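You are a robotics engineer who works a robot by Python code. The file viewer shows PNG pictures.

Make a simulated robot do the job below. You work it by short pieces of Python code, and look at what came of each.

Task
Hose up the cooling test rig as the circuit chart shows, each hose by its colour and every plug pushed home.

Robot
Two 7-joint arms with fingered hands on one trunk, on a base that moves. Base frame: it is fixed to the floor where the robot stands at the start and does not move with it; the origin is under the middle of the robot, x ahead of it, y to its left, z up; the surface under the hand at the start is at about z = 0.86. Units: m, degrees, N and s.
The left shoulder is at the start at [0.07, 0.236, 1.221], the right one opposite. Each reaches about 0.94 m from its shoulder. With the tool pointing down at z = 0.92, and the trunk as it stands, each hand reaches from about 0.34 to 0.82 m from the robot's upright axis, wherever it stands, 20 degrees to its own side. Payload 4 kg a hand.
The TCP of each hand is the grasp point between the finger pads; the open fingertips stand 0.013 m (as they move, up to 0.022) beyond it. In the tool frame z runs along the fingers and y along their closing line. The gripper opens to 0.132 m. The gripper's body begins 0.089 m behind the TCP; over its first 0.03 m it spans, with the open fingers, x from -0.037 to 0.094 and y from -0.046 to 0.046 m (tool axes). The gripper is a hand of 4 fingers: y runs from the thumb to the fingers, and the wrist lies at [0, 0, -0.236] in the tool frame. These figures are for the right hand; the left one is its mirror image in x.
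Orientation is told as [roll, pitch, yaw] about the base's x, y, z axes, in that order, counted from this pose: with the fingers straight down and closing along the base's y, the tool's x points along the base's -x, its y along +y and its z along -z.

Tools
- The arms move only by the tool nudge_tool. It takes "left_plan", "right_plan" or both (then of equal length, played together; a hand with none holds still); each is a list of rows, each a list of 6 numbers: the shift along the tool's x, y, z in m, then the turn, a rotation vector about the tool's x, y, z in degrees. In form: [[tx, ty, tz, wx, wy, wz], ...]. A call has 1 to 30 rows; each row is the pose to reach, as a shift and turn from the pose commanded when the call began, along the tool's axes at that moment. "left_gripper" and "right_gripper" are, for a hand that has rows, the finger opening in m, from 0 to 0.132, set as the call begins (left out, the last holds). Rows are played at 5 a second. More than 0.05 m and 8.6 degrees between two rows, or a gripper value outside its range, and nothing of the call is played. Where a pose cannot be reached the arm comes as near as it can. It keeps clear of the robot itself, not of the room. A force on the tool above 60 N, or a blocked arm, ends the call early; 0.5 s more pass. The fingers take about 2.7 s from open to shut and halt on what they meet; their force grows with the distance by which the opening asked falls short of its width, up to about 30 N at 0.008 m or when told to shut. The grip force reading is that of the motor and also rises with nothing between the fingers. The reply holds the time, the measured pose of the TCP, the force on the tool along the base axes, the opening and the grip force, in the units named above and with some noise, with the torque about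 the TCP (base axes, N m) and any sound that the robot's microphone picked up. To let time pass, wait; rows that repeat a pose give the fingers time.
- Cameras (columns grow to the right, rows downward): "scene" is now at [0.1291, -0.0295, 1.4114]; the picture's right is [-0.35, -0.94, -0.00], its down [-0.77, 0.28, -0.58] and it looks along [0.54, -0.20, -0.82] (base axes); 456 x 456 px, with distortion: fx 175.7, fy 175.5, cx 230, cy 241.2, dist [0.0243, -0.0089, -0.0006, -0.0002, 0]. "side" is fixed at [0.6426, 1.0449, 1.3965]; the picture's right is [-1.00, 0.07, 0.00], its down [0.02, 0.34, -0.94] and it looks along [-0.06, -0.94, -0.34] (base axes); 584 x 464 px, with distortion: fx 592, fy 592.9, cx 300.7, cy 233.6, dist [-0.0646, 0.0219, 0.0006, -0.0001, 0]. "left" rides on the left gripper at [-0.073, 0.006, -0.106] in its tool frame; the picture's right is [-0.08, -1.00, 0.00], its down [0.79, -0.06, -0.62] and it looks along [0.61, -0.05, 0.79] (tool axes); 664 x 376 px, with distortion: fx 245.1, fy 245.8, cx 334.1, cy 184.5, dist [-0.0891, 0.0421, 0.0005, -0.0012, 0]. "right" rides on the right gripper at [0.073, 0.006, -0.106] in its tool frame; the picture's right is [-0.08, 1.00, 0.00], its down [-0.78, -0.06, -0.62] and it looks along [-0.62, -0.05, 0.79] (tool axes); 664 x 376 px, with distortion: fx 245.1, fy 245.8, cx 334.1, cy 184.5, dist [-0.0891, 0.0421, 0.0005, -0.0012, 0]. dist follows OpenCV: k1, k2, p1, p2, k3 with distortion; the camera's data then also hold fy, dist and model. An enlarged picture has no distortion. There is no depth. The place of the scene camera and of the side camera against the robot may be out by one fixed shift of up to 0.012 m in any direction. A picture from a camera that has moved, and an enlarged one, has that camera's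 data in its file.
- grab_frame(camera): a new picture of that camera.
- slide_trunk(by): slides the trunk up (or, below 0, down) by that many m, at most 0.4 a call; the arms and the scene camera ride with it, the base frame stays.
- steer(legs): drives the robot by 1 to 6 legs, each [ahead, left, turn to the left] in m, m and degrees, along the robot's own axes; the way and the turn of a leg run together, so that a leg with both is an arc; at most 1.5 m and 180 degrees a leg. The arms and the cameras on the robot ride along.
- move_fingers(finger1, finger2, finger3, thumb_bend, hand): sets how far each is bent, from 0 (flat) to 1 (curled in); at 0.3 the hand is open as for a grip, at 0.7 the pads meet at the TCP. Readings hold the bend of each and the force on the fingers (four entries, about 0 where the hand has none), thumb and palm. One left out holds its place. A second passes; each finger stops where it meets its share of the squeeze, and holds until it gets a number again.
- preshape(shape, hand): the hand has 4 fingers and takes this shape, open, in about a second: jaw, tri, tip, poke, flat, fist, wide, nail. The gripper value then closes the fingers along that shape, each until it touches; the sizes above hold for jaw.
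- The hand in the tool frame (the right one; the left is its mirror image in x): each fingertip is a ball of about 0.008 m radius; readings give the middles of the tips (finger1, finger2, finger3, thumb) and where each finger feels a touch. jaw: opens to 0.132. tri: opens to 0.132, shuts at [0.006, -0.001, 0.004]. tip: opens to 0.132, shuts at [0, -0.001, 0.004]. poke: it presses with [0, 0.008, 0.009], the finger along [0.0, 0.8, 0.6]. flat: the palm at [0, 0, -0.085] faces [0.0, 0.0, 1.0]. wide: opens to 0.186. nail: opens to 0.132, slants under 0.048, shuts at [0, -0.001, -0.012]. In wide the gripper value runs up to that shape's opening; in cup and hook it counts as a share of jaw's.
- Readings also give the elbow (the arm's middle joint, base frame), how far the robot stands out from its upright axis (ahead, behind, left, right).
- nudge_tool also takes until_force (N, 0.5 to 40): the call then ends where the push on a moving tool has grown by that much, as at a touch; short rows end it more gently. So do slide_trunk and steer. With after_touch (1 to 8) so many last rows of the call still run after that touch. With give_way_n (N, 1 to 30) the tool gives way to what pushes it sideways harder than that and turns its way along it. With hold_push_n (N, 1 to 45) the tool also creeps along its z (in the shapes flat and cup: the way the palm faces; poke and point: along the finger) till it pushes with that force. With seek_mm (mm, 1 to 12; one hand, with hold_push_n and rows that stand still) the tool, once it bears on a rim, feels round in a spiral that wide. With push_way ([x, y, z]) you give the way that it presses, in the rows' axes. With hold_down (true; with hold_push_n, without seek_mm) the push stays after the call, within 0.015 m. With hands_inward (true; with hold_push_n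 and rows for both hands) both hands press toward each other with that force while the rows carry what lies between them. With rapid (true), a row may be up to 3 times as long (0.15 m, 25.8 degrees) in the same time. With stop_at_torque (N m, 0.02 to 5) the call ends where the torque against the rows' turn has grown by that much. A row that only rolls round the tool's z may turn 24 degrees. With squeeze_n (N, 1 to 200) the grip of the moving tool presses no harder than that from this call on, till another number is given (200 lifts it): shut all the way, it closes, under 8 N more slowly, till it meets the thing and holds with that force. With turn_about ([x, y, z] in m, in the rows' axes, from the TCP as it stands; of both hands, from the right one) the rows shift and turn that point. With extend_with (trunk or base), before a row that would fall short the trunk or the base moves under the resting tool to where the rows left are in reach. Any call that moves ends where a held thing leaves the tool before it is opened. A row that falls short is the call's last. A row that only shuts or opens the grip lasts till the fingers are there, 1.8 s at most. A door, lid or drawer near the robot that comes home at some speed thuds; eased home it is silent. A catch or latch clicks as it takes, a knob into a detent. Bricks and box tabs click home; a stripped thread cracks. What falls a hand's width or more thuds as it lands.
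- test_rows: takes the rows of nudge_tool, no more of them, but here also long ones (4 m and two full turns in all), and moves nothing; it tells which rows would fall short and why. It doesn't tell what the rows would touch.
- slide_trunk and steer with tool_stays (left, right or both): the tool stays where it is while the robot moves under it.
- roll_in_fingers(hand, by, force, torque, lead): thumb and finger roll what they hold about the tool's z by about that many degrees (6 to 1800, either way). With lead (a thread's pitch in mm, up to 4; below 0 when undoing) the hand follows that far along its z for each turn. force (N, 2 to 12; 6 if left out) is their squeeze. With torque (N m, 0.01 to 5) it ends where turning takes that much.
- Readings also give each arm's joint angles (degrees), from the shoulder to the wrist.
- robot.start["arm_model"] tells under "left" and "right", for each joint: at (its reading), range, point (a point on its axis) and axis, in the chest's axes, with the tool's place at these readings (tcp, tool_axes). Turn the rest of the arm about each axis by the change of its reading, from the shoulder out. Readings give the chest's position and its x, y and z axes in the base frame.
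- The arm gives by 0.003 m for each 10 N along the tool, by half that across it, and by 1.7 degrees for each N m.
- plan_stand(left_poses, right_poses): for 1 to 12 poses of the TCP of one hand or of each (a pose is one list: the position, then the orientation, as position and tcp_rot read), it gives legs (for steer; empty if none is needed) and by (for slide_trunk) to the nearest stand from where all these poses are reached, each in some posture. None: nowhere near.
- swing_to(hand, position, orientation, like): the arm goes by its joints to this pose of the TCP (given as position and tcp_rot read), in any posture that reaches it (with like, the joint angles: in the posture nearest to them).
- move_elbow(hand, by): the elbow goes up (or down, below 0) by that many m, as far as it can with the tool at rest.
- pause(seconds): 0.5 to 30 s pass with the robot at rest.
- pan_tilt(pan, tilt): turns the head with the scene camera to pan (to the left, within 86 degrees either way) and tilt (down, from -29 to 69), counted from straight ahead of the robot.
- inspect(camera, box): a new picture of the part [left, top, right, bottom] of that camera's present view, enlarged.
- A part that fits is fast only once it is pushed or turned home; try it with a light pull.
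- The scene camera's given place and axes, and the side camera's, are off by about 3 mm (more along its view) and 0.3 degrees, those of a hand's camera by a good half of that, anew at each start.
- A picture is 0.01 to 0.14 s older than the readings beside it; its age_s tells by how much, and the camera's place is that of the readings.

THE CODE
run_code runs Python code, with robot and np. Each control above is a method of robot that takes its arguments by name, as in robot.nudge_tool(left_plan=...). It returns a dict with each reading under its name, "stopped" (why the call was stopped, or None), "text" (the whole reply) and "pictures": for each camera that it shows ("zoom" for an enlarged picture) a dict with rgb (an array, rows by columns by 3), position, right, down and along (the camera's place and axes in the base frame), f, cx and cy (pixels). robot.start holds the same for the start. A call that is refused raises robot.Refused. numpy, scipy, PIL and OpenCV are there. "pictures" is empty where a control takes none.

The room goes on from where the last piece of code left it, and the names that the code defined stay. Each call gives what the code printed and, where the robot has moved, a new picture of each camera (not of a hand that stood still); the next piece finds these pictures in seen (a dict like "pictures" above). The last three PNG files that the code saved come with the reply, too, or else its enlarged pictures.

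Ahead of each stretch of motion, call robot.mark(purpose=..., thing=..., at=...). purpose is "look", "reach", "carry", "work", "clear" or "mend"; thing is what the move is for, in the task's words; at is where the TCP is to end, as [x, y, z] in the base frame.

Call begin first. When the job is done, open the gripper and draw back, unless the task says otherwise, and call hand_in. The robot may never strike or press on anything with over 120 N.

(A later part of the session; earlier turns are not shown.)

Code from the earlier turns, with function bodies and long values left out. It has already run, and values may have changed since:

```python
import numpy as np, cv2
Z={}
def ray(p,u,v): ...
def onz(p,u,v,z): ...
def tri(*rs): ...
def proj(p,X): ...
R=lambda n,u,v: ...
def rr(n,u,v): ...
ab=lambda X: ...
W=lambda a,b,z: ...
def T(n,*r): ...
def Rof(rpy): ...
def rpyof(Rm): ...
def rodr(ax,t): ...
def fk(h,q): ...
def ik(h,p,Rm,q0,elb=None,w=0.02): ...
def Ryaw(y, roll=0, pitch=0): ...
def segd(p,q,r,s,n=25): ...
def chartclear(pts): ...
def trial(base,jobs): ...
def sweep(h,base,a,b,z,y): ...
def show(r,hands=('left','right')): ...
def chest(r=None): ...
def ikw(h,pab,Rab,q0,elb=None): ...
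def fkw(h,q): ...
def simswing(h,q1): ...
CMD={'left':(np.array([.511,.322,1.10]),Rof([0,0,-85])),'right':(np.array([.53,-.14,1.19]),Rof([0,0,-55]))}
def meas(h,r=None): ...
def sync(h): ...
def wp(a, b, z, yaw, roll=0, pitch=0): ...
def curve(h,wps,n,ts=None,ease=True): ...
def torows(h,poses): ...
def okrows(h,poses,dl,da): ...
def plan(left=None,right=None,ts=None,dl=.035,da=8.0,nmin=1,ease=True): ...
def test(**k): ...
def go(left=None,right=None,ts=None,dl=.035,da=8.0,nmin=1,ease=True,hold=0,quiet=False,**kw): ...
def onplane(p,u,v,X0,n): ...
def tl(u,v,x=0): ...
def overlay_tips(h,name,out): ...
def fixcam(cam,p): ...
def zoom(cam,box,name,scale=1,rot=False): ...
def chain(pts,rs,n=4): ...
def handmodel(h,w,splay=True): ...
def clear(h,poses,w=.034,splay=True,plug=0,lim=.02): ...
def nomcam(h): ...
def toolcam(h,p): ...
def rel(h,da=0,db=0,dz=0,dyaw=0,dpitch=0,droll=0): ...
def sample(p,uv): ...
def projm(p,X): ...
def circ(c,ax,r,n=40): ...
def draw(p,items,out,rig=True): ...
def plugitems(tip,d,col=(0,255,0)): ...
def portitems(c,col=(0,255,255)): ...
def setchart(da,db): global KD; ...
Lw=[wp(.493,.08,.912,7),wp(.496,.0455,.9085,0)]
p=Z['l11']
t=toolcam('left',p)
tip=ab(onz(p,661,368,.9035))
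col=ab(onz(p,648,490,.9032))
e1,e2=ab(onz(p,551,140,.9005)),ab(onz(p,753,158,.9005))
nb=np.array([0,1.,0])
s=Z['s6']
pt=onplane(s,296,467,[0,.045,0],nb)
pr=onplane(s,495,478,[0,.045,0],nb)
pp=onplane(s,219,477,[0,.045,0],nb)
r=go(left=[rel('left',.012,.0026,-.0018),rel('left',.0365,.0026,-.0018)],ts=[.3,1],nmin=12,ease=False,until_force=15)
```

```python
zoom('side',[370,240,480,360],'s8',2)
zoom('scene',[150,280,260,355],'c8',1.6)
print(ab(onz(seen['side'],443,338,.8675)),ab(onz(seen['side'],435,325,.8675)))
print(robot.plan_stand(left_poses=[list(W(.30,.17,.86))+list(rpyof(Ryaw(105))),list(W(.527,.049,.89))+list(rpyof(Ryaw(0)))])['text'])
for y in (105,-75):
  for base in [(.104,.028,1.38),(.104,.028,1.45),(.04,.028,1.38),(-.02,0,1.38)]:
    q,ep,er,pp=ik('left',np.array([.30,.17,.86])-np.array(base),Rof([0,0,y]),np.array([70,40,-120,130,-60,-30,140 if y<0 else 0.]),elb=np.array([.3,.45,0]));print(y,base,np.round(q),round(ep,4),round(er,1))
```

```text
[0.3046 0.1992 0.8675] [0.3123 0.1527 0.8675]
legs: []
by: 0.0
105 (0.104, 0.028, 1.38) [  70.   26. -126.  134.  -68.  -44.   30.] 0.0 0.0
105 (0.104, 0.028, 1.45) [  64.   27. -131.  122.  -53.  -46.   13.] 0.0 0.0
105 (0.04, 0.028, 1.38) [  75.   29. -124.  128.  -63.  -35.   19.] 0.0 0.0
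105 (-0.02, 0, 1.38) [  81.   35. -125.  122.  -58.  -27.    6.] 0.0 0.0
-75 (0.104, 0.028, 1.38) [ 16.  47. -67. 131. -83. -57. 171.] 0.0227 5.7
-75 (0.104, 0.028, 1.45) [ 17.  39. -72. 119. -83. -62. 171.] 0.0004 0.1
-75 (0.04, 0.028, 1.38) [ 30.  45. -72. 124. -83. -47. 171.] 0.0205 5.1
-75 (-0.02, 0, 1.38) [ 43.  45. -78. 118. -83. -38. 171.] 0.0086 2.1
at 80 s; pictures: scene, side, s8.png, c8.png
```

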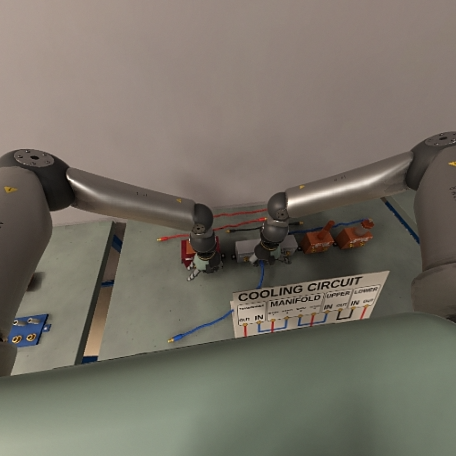

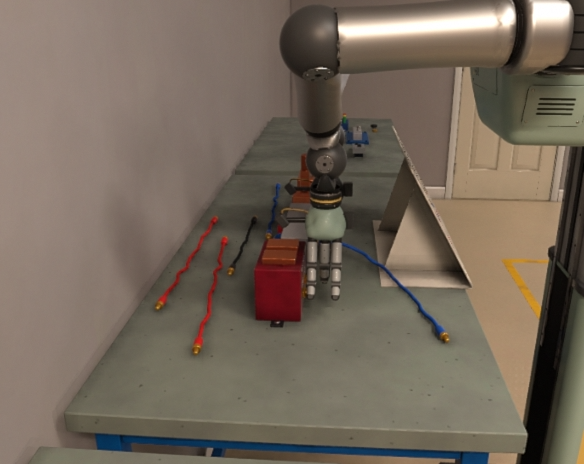

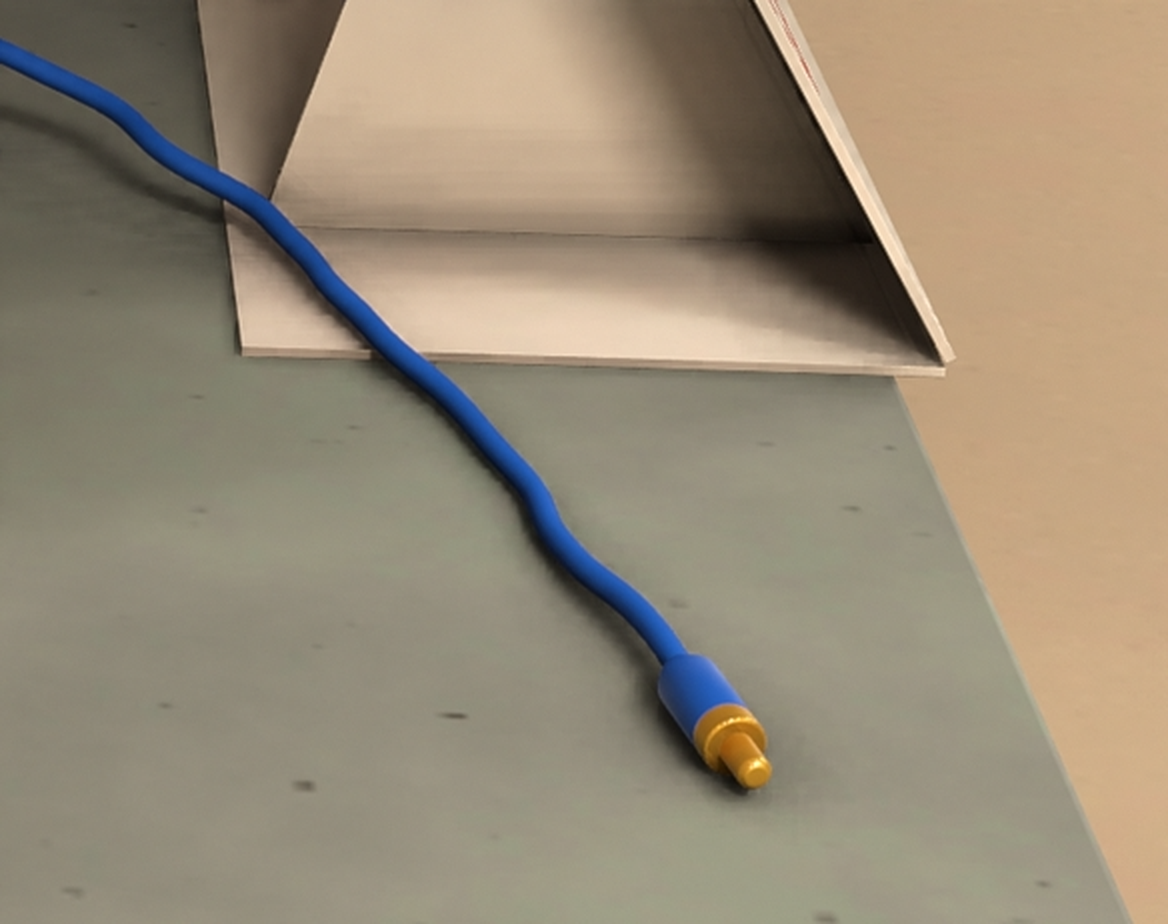

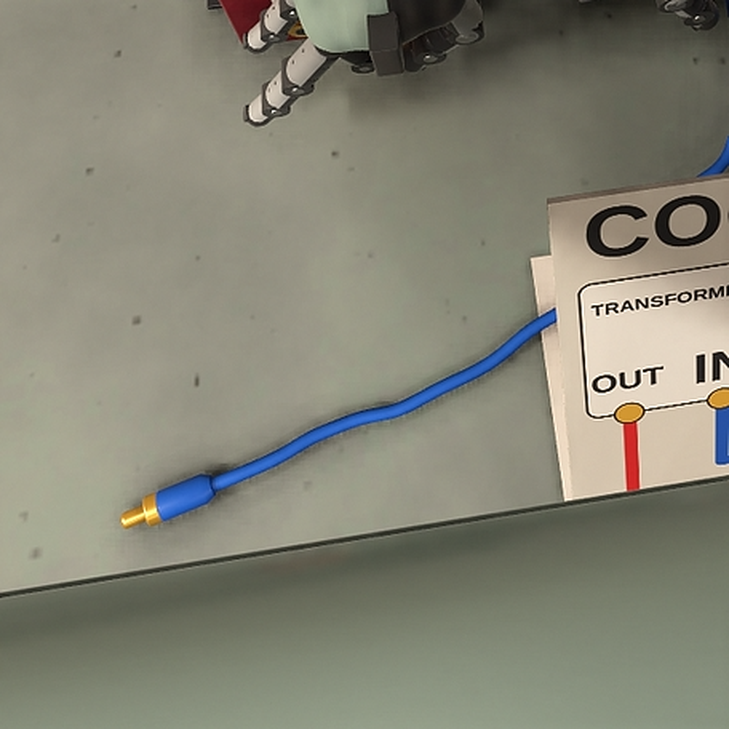

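```python
robot.mark(purpose='mend',thing='dropped blue plug',at=list(W(.31,.165,.94)))
Lw=[wp(.485,.058,.925,6,0,-2),wp(.41,.135,.955,55,0,-6),wp(.31,.165,.94,102,0,-8)]
C=test(left=Lw,da=8.5);clear('left',C['left'])
r=go(left=Lw,da=8.5,left_gripper=.05)
r=robot.preshape(shape='nail',hand='left');show(r,['left']);print(r['left_fingertips'])
```

```text
16 rows: every row is in reach
left fingertips at the last pose, as now bent (base frame): [[0.243, 0.137, 0.941], [0.326, 0.12, 0.935], [0.247, 0.092, 0.934], [0.336, 0.121, 0.937]]
left clear: {'trafo': (0.0177, 'f13', 0)}
t 83.9 stopped None
left ab [0.3094 0.1657 0.9387] rpy [ -0.3  -7.8 101.9] F [ 0.1 -0.4 -0.9] w 0.05 gf 0.1 ff [0.0, 0.1, 0.0, 0.0, 0.0, 0.0] q [88.2, 7.1, -126.8, 143.2, -72.6, -24.1, 54.9] elb [0.52 0.28 1.35]
left joints allow a turn about the tool's z of [220.0, -120.0]
t 84.8 stopped None
left ab [0.3089 0.1656 0.9393] rpy [ -0.1  -7.7 101.8] F [0.7 0.4 0.6] w 0.1316 gf 0.0 ff [0.0, 0.0, 0.1, 0.0, 0.0, 0.0] q [88.2, 7.1, -126.7, 143.1, -72.6, -24.0, 54.6] elb [0.52 0.28 1.35]
[[-0.0228, 0.1026, -0.0134], [-0.0001, 0.0733, 0.0064], [0.0232, 0.1036, -0.0122], [0.0, -0.0718, 0.0049]]
at 85 s; pictures: scene, left, side
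```

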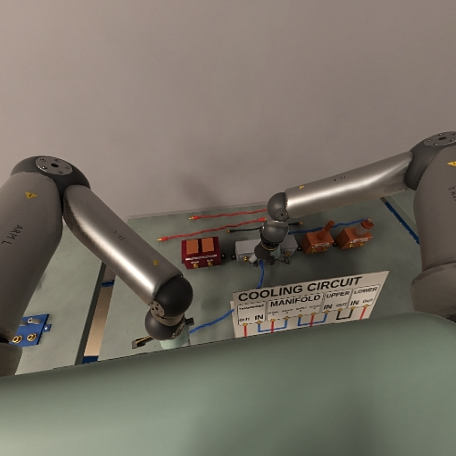

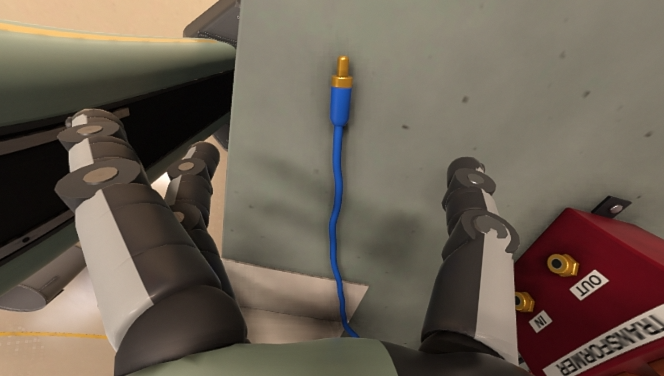

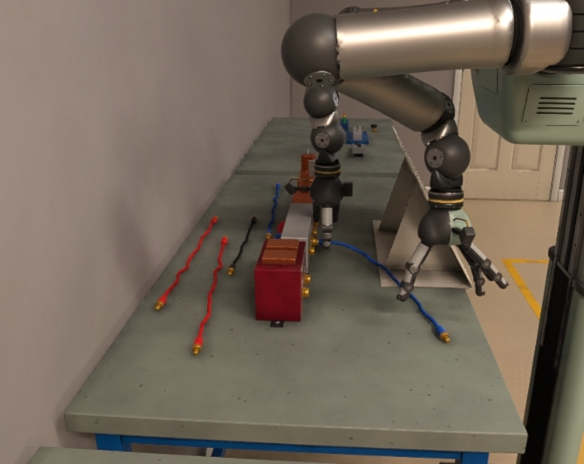

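```python
p=zoom('left',[290,40,390,150],'l9',1.2)
def brassfit(p,zc,seed=None):
    pass
pf=fixcam('left',seen['left'])
tip=ab(onz(pf,344,57,.8675));rear=ab(onz(pf,340,123,.8675));d=(tip-rear)/np.linalg.norm(tip-rear);yw=np.degrees(np.arctan2(d[1],d[0]));print(tip,rear,yw)
g=tip-.034*d;print(g)
r=go(left=[wp(g[0],g[1],.893,yw,0,-8)],nmin=10,left_gripper=.027)
print(r['left_bend'],r['left_fingertips'])
zoom('side',[385,255,515,355],'s8',2)
zoom('left',[250,60,420,240],'l9',1.6)
```

```text
[0.3002 0.2142 0.8675] [0.3111 0.1685 0.8675] 103.45732462605261
[0.3081 0.1811 0.8675]
t 87.3 stopped None
left ab [0.3072 0.181  0.8911] rpy [ -0.   -7.9 103.3] F [ 0.2 -0.8  0.4] w 0.0289 gf 6.0 ff [0.0, 0.1, 0.0, 0.0, 0.1, 0.0] q [82.4, 10.4, -133.2, 137.0, -68.5, -31.2, 47.0] elb [0.52 0.31 1.31]
left joints allow a turn about the tool's z of [220.0, -120.0]
[0.01, 0.68, 0.01, 0.5] [[-0.0236, 0.1019, -0.0122], [0.0001, 0.0198, -0.0121], [0.0229, 0.1015, -0.0122], [0.0001, -0.0244, -0.0134]]
at 87 s; pictures: scene, left, side, s8.png, l9.png
```

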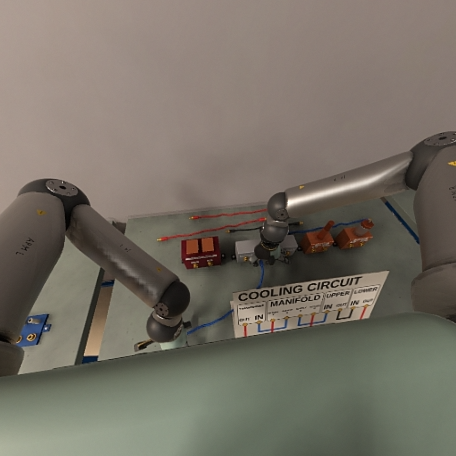

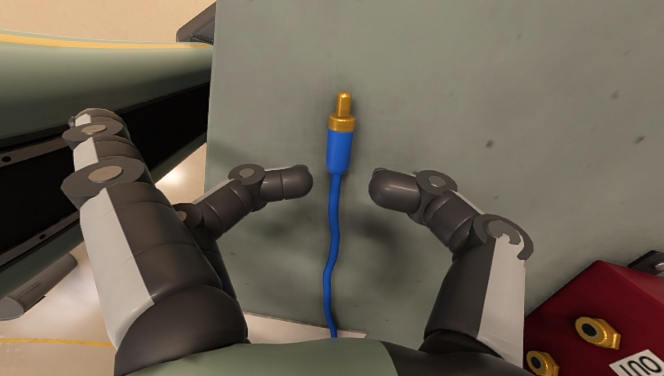

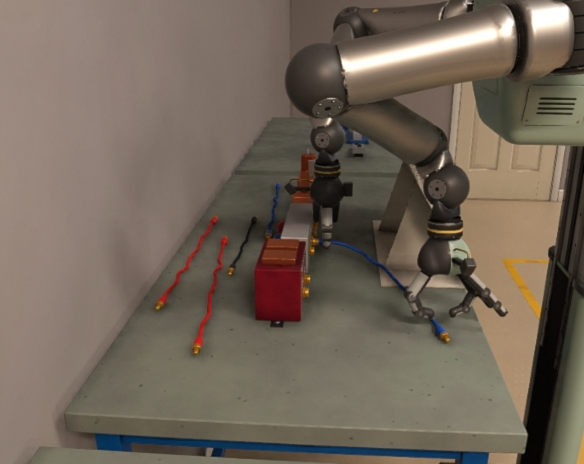

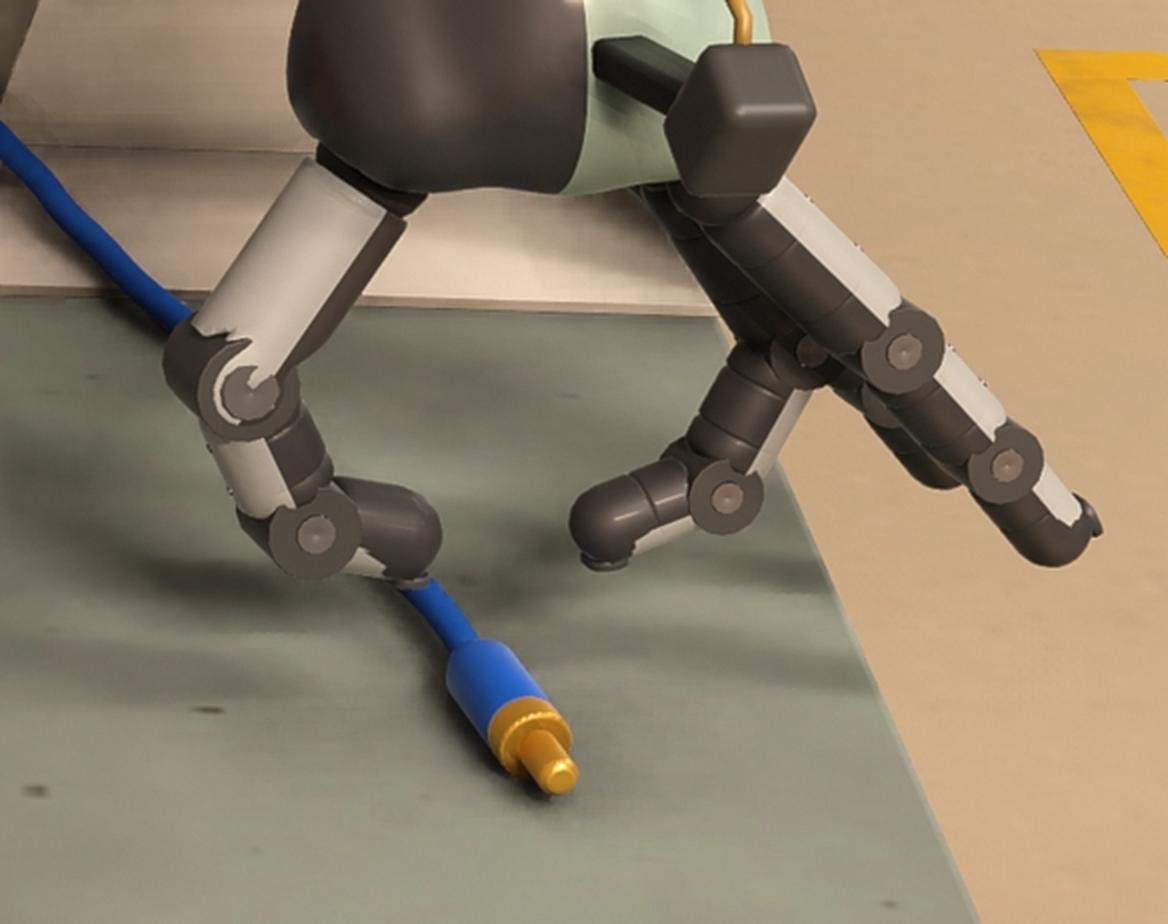

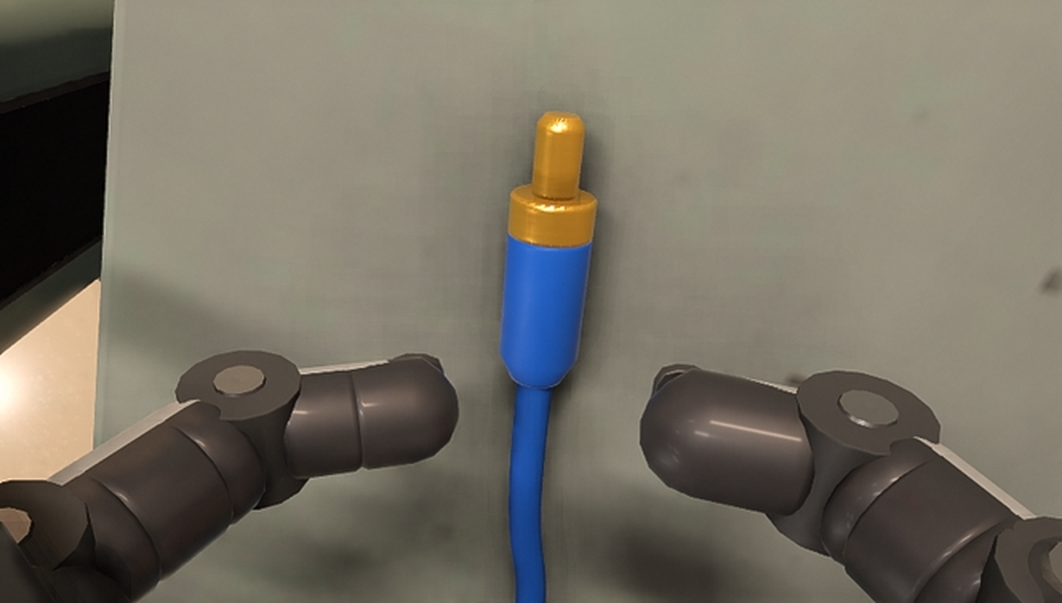

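```python
def plugpose(h,name,ptip,pcol,prear,zc=.8675):
    p=Z[name];t=toolcam(h,p);P0,Rm=meas(h)
    A1=np.array([ab(onz(p,u,v,zc)) for u,v in (ptip,pcol,prear)])
    A2=[]
    for u,v in (ptip,pcol,prear):
        o,d=ray(t,u,v);o=P0+Rm@o;d=Rm@d;A2.append(o+d*(zc-o[2])/d[2])
    A2=np.array(A2);Am=(A1+A2)/2
    d=Am[0]-Am[2];L=np.linalg.norm(d);d/=L
    print(h,'collar',A1[1],A2[1],'len',round(L,4),'yaw',round(np.degrees(np.arctan2(d[1],d[0])),1))
    return Am[1],d,np.degrees(np.arctan2(d[1],d[0]))
col,d,yw=plugpose('left','l9',(561,118),(554,199),(539,376))
g=col-(.0205-.0017)*d;off=CMD['left'][0]-meas('left')[0];print(g,off)
g=g+off*[.5,.5,0]
r=go(left=[wp(g[0],g[1],.875,yw,0,-8),wp(g[0],g[1],.856,yw,0,-8)],ts=[.45,1],nmin=8,ease=False,until_force=3)
print(r['left_bend'],r['left_fingertips'])
zoom('left',[250,80,420,260],'l9',1.6)
```

```text
left collar [0.3033 0.2019 0.8675] [0.3029 0.2002 0.8675] len 0.048 yaw 103.8
[0.3076 0.1828 0.8675] [0.0009 0.0002 0.0019]
t 89.6 stopped stopped in row 8 (left hand): the force on the tool changed by as much as was asked; the commanded pose now lies on the row's line, as far along as the tool got
left ab [0.3079 0.1828 0.8584] rpy [  0.1  -8.  103.8] F [0.3 0.1 0.7] w 0.0275 gf 0.1 ff [0.0, 0.4, 0.0, 0.0, 0.3, 0.2] q [76.6, 13.7, -133.1, 131.7, -68.6, -34.7, 41.0] elb [0.51 0.33 1.28]
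left_touch [None, None, None, [0.0067, -0.0176, -0.0033]]
left joints allow a turn about the tool's z of [210.0, -130.0]
stopped in row 8 (left hand) the force on the tool changed by as much as was asked; the commanded pose now lies on the row's line, as far along as the tool got
[0.0, 0.67, 0.0, 0.51] [[-0.023, 0.1032, -0.0115], [0.0, 0.0216, -0.0112], [0.023, 0.1028, -0.0124], [0.0, -0.0229, -0.0122]]
at 90 s; pictures: scene, left, side, l9.png
```

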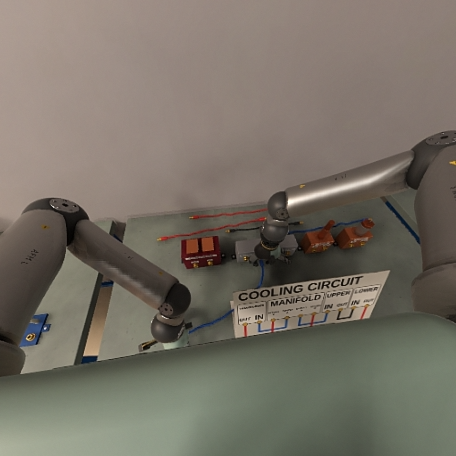

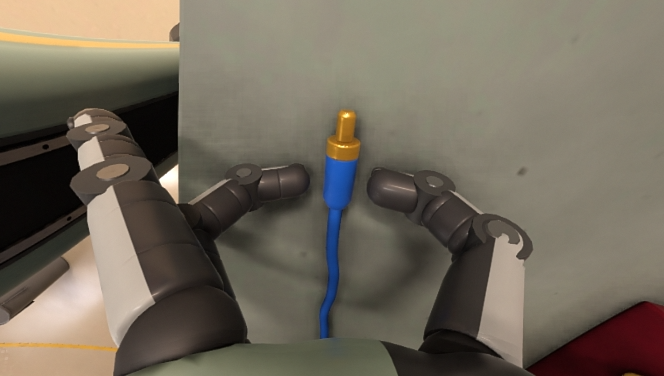

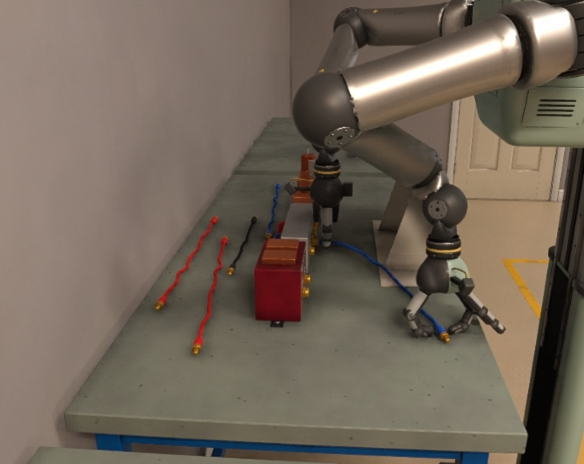

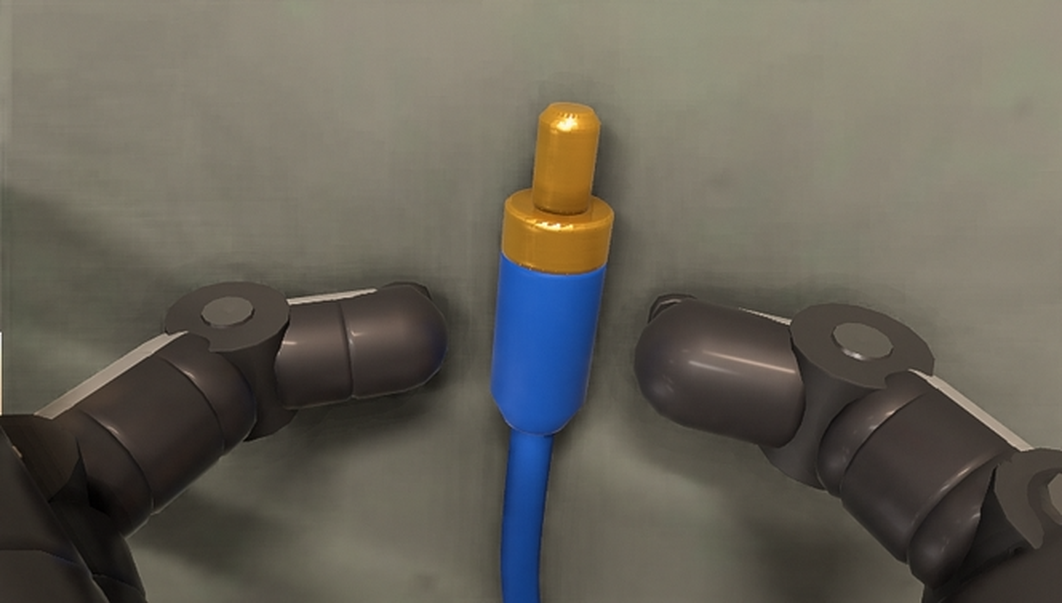

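```python
col,d,yw=plugpose('left','l9',(571,112),(559,212),(538,418))
P0,Rm=meas('left');print('collar ahead of tips',(col-(P0+Rm@[0,0,-.0117]))@d)
r=go(left=[rel('left')],nmin=3,hold=3,left_gripper=0,squeeze_n=20,hold_push_n=3)
print(r['left_bend'],r['left_fingertips'])
zoom('left',[250,80,420,260],'l9',1.6)
zoom('side',[400,290,490,360],'s8',1.6)
```

```text
left collar [0.3036 0.1995 0.8675] [0.3038 0.1993 0.8675] len 0.0488 yaw 103.5
collar ahead of tips 0.018773068797379354
t 91.7 stopped None
left ab [0.307  0.1834 0.8562] rpy [  0.3  -7.9 103.6] F [-3.2 -0.7  3.1] w 0.0097 gf 20.1 ff [0.4, 16.8, 3.4, 0.0, 17.5, 0.0] q [76.4, 14.1, -133.2, 131.4, -68.0, -34.7, 39.8] elb [0.5  0.33 1.27]
left_mean force [-0.77, -0.07, 2.05]
left_touch [[-0.0211, 0.0782, -0.0001], [-0.0004, 0.0059, -0.0121], [0.0249, 0.0892, -0.0074], [-0.0004, -0.0083, -0.0132]]
right_mean force [-0.02, 0.15, -0.04]
left joints allow a turn about the tool's z of [210.0, -130.0]
[0.17, 0.74, 0.08, 0.91] [[-0.0229, 0.0862, -0.0003], [0.0, 0.0116, -0.0121], [0.0238, 0.0965, -0.0063], [0.0004, -0.0152, -0.0139]]
at 92 s; pictures: scene, left, side, l9.png, s8.png
```

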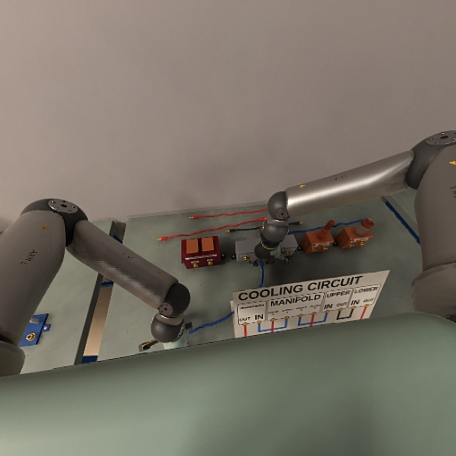

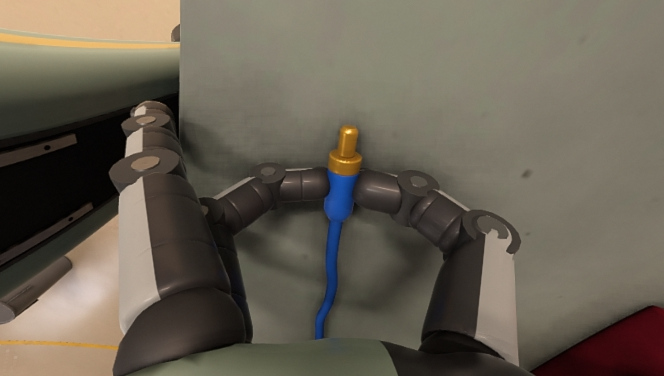

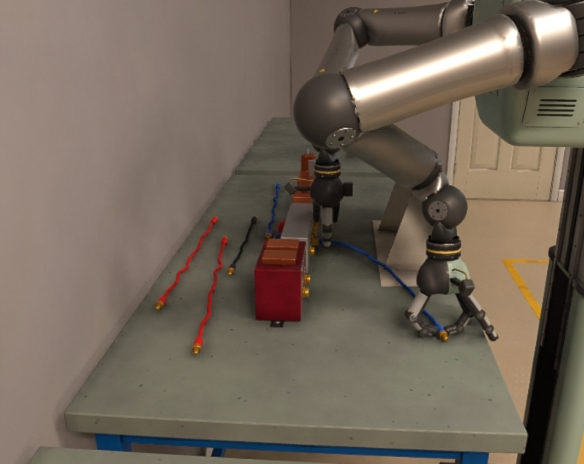

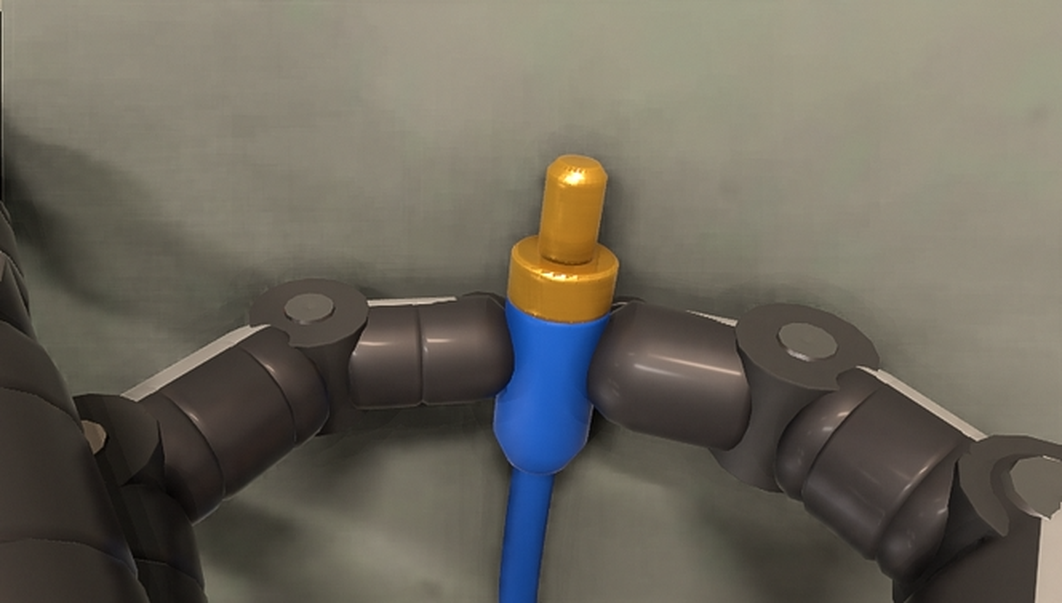

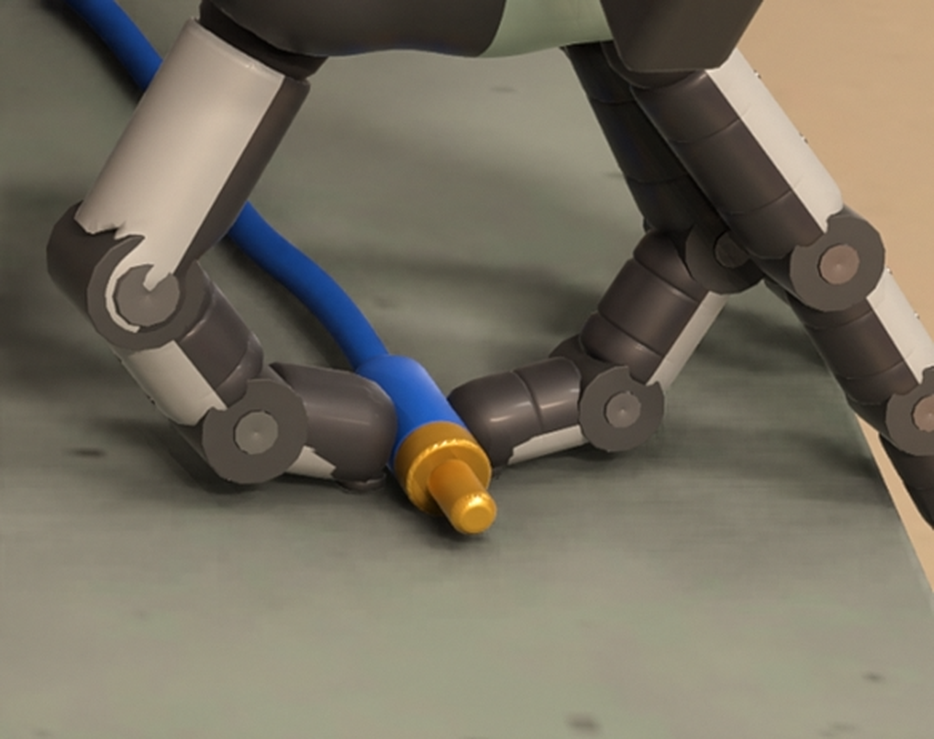

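```python
col,d,yw=plugpose('left','l9',(577,165),(564,261),(535,455))
P0,Rm=meas('left');ah=(col-(P0+Rm@[0,0,-.0125]))@d;print('collar ahead of tips',ah)
s=ah-.0215;dy=yw-rpyof(CMD['left'][1])[2]
r=go(left=[rel('left',0,0,.002),rel('left',s*d[0]+.001,s*d[1],.002,dy)],ts=[.55,1],nmin=6,left_gripper=.021)
zoom('left',[250,80,420,260],'l9',1.6)
```

```text
left collar [0.3051 0.1947 0.8675] [0.3057 0.194  0.8675] len 0.0488 yaw 101.8
collar ahead of tips 0.012810173154438097
t 94.7 stopped None
left ab [0.3075 0.1775 0.8567] rpy [  0.4  -7.9 101.4] F [-5.1  3.1  4.4] w 0.0198 gf 0.1 ff [2.4, 0.1, 3.5, 0.0, 0.0, 0.0] q [76.5, 12.7, -132.5, 131.1, -68.8, -33.9, 39.0] elb [0.5  0.32 1.28]
left_touch [[-0.0224, 0.0787, 0.0011], None, [0.0233, 0.0883, -0.0051], None]
left joints allow a turn about the tool's z of [210.0, -130.0]
at 95 s; pictures: scene, left, side, l9.png
```

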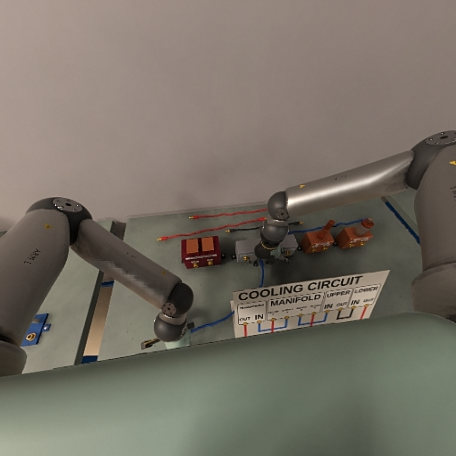

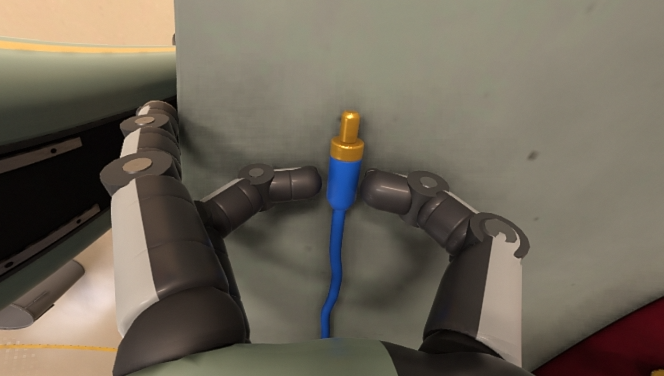

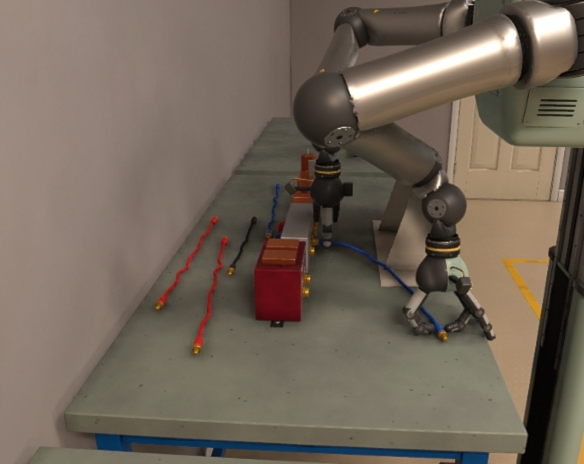

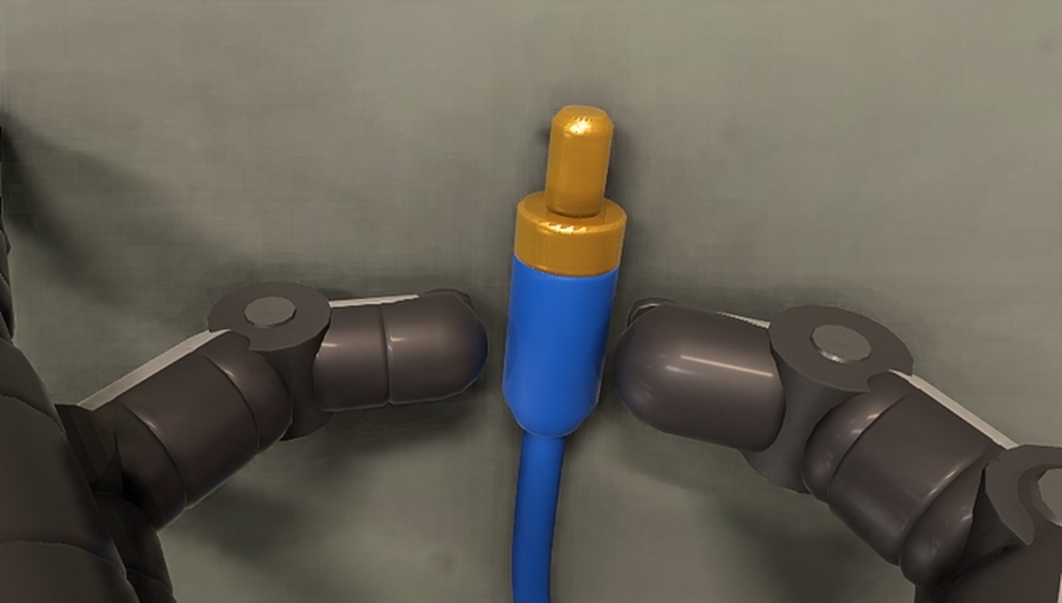

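```python
col,d,yw=plugpose('left','l9',(583,115),(572,215),(548,420))
P0,Rm=meas('left');ah=(col-(P0+Rm@[0,0,-.012]))@d;print('collar ahead of tips',ah)
r=go(left=[rel('left',0.0003,-.002,0)],nmin=1,quiet=True)
r=go(left=[rel('left',0,0,-.0006)],nmin=2,hold=3,left_gripper=0,squeeze_n=22)
print(r['left_bend'],r['left_fingertips'])
zoom('left',[250,80,420,260],'l9',1.6)
```

```text
left collar [0.3062 0.1953 0.8675] [0.3057 0.1948 0.8675] len 0.0484 yaw 101.2
collar ahead of tips 0.019175570642754967
left_touch [[-0.0225, 0.0778, 0.0014], None, [0.0248, 0.0872, -0.0039], None]
left joints allow a turn about the tool's z of [210.0, -130.0]
t 97.2 stopped None
left ab [0.3091 0.1717 0.8579] rpy [  0.6  -7.8 102. ] F [-4.5 -2.   2.7] w 0.0097 gf 21.8 ff [1.2, 18.5, 4.4, 0.0, 18.4, 0.0] q [76.4, 12.4, -132.0, 130.7, -68.8, -33.5, 39.5] elb [0.51 0.32 1.28]
left_mean force [-3.56, -0.1, 2.75]
left_touch [[-0.0205, 0.0802, 0.0008], [0.0004, 0.0062, -0.0122], [0.0237, 0.0897, -0.0046], [0.0, -0.0082, -0.013]]
right_mean force [-0.29, 0.13, 0.14]
left joints allow a turn about the tool's z of [210.0, -130.0]
[0.17, 0.73, 0.07, 0.9] [[-0.0221, 0.0869, 0.0003], [-0.0002, 0.0115, -0.0126], [0.0226, 0.0958, -0.0066], [0.0, -0.0134, -0.0146]]
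at 97 s; pictures: scene, left, side, l9.png
```

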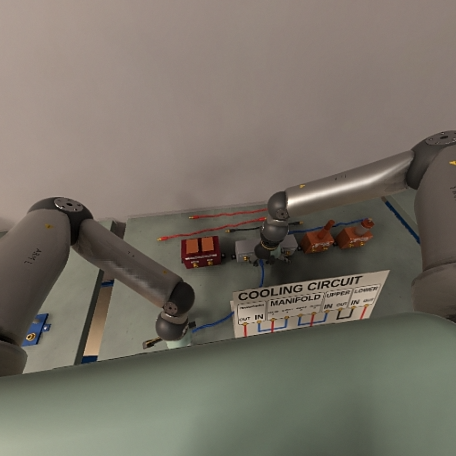

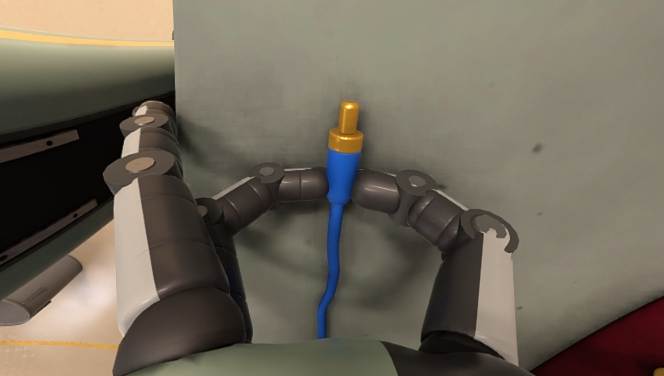

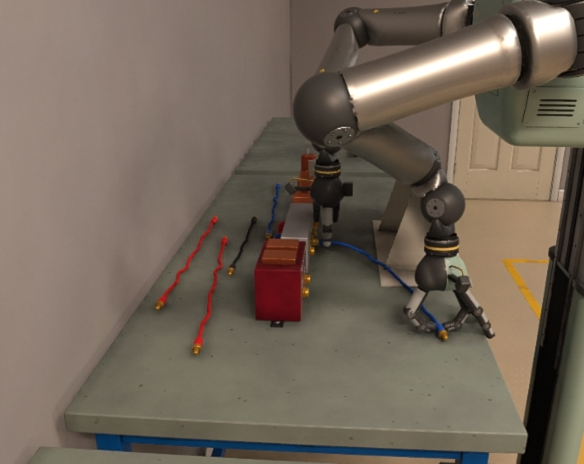

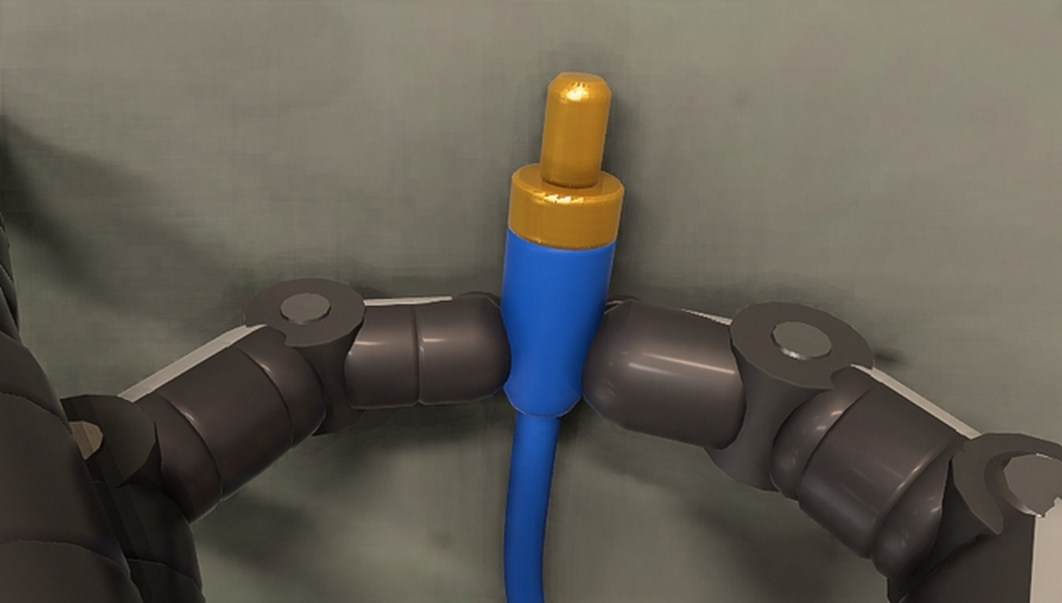

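```python
def handmodel(h,w,splay=True):
    S_=[];N=[]
    def add(n,l): S_.extend(l);N.extend([n]*len(l))
    f2=lambda x:chain([(x,w/2+.008,-.012),(x,w/2+.030,-.018),(x,.059+(w-.027)*.2,-.046),(x,.032,-.087)],[.008,.009,.009,.01])
    add('f2',f2(0))
    add('thumb',chain([(0,-w/2-.01,-.013),(0,-w/2-.033,-.015),(0,-.061-(w-.027)*.2,-.046),(0,-.034,-.087)],[.009,.01,.011,.011]))
    for x in(-.023,.023):
        add('f13',chain([(x,.101,-.011),(x,.085,-.025),(x,.0634,-.05),(x,.032,-.087)],[.008,.009,.0095,.01]) if splay else f2(x))
        if splay and w<.02: add('f13',chain([(x,.086,0),(x,.077,-.02),(x,.06,-.047)],[.008,.009,.0095]))
    add('body',[np.array([x,y,z,.025]) for x in(-.015,.015) for y in(-.021,0,.021) for z in(-.11,-.12)])
    add('box',[np.array([-.038,0,z,.008]) for z in(-.097,-.11,-.123)])
    add('cam',[np.array([.08,y,-.108,.017]) for y in(0,.012)]+[np.array([.06,.006,-.108,.006]),np.array([.075,.006,-.13,.005])])
    add('wrist',chain([(0,0,-.15),(0,0,-.2)],[.032,.03])+[np.array([0,0,-.236,.045])])
    S_=np.array(S_)
    if h=='left': S_[:,0]*=-1
    return S_,N
GRIPREF={'left':(toolcam('left',Z['l9']),[(579,82),(568,185),(543,403)])}
print(np.array([onz(GRIPREF['left'][0],u,v,-.011-x*.14) for (u,v),x in zip(GRIPREF['left'][1],(.037,.0235,-.011))]))
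robot.mark(purpose='carry',thing='blue hose to TRANSFORMER IN',at=list(W(.495,.048,.891)))
Lw=[wp(.318,.173,.885,99,0,-8),wp(.385,.185,.897,78,0,-8),wp(.45,.165,.90,48,0,-8),wp(.485,.115,.897,20,0,-8),wp(.495,.048,.891,0,0,-8)]
C=plan(left=Lw,dl=.017,da=6);print(len(C['left']));clear('left',C['left'],w=.012)
r=go(left=Lw,dl=.017,da=6)
print(r['left_moment'],r['left_bend'],r['left_fingertips'])
zoom('left',[270,20,420,220],'l11',2)
zoom('side',[290,260,350,310],'s6',1.6)
```

```text
[[-0.0398  0.0003 -0.0162]
 [-0.0261 -0.     -0.0143]
 [ 0.0151 -0.0007 -0.0095]]
25
left clear: {'tblocks': (0.0115, 'cam', 24)}
t 102.9 stopped None
left ab [0.4972 0.0494 0.8907] rpy [ 0.2 -8.4  0.1] F [ 1.1 -0.1 -1.3] w 0.0096 gf 22.1 ff [0.1, 18.6, 0.0, 0.0, 18.4, 0.0] q [89.7, 5.2, -125.1, 111.2, -59.0, -20.6, -77.0] elb [0.53 0.27 1.36]
left_touch [None, [-0.0001, 0.007, -0.0117], None, [0.0, -0.0075, -0.0126]]
left joints allow a turn about the tool's z of [100.0, -260.0]
[-0.01, 0.01, -0.03] [0.19, 0.73, 0.14, 0.9] [[-0.0229, 0.083, 0.0021], [-0.0002, 0.0115, -0.0126], [0.0227, 0.0894, -0.0015], [0.0, -0.0134, -0.0146]]
at 103 s; pictures: scene, left, side, l11.png, s6.png
```

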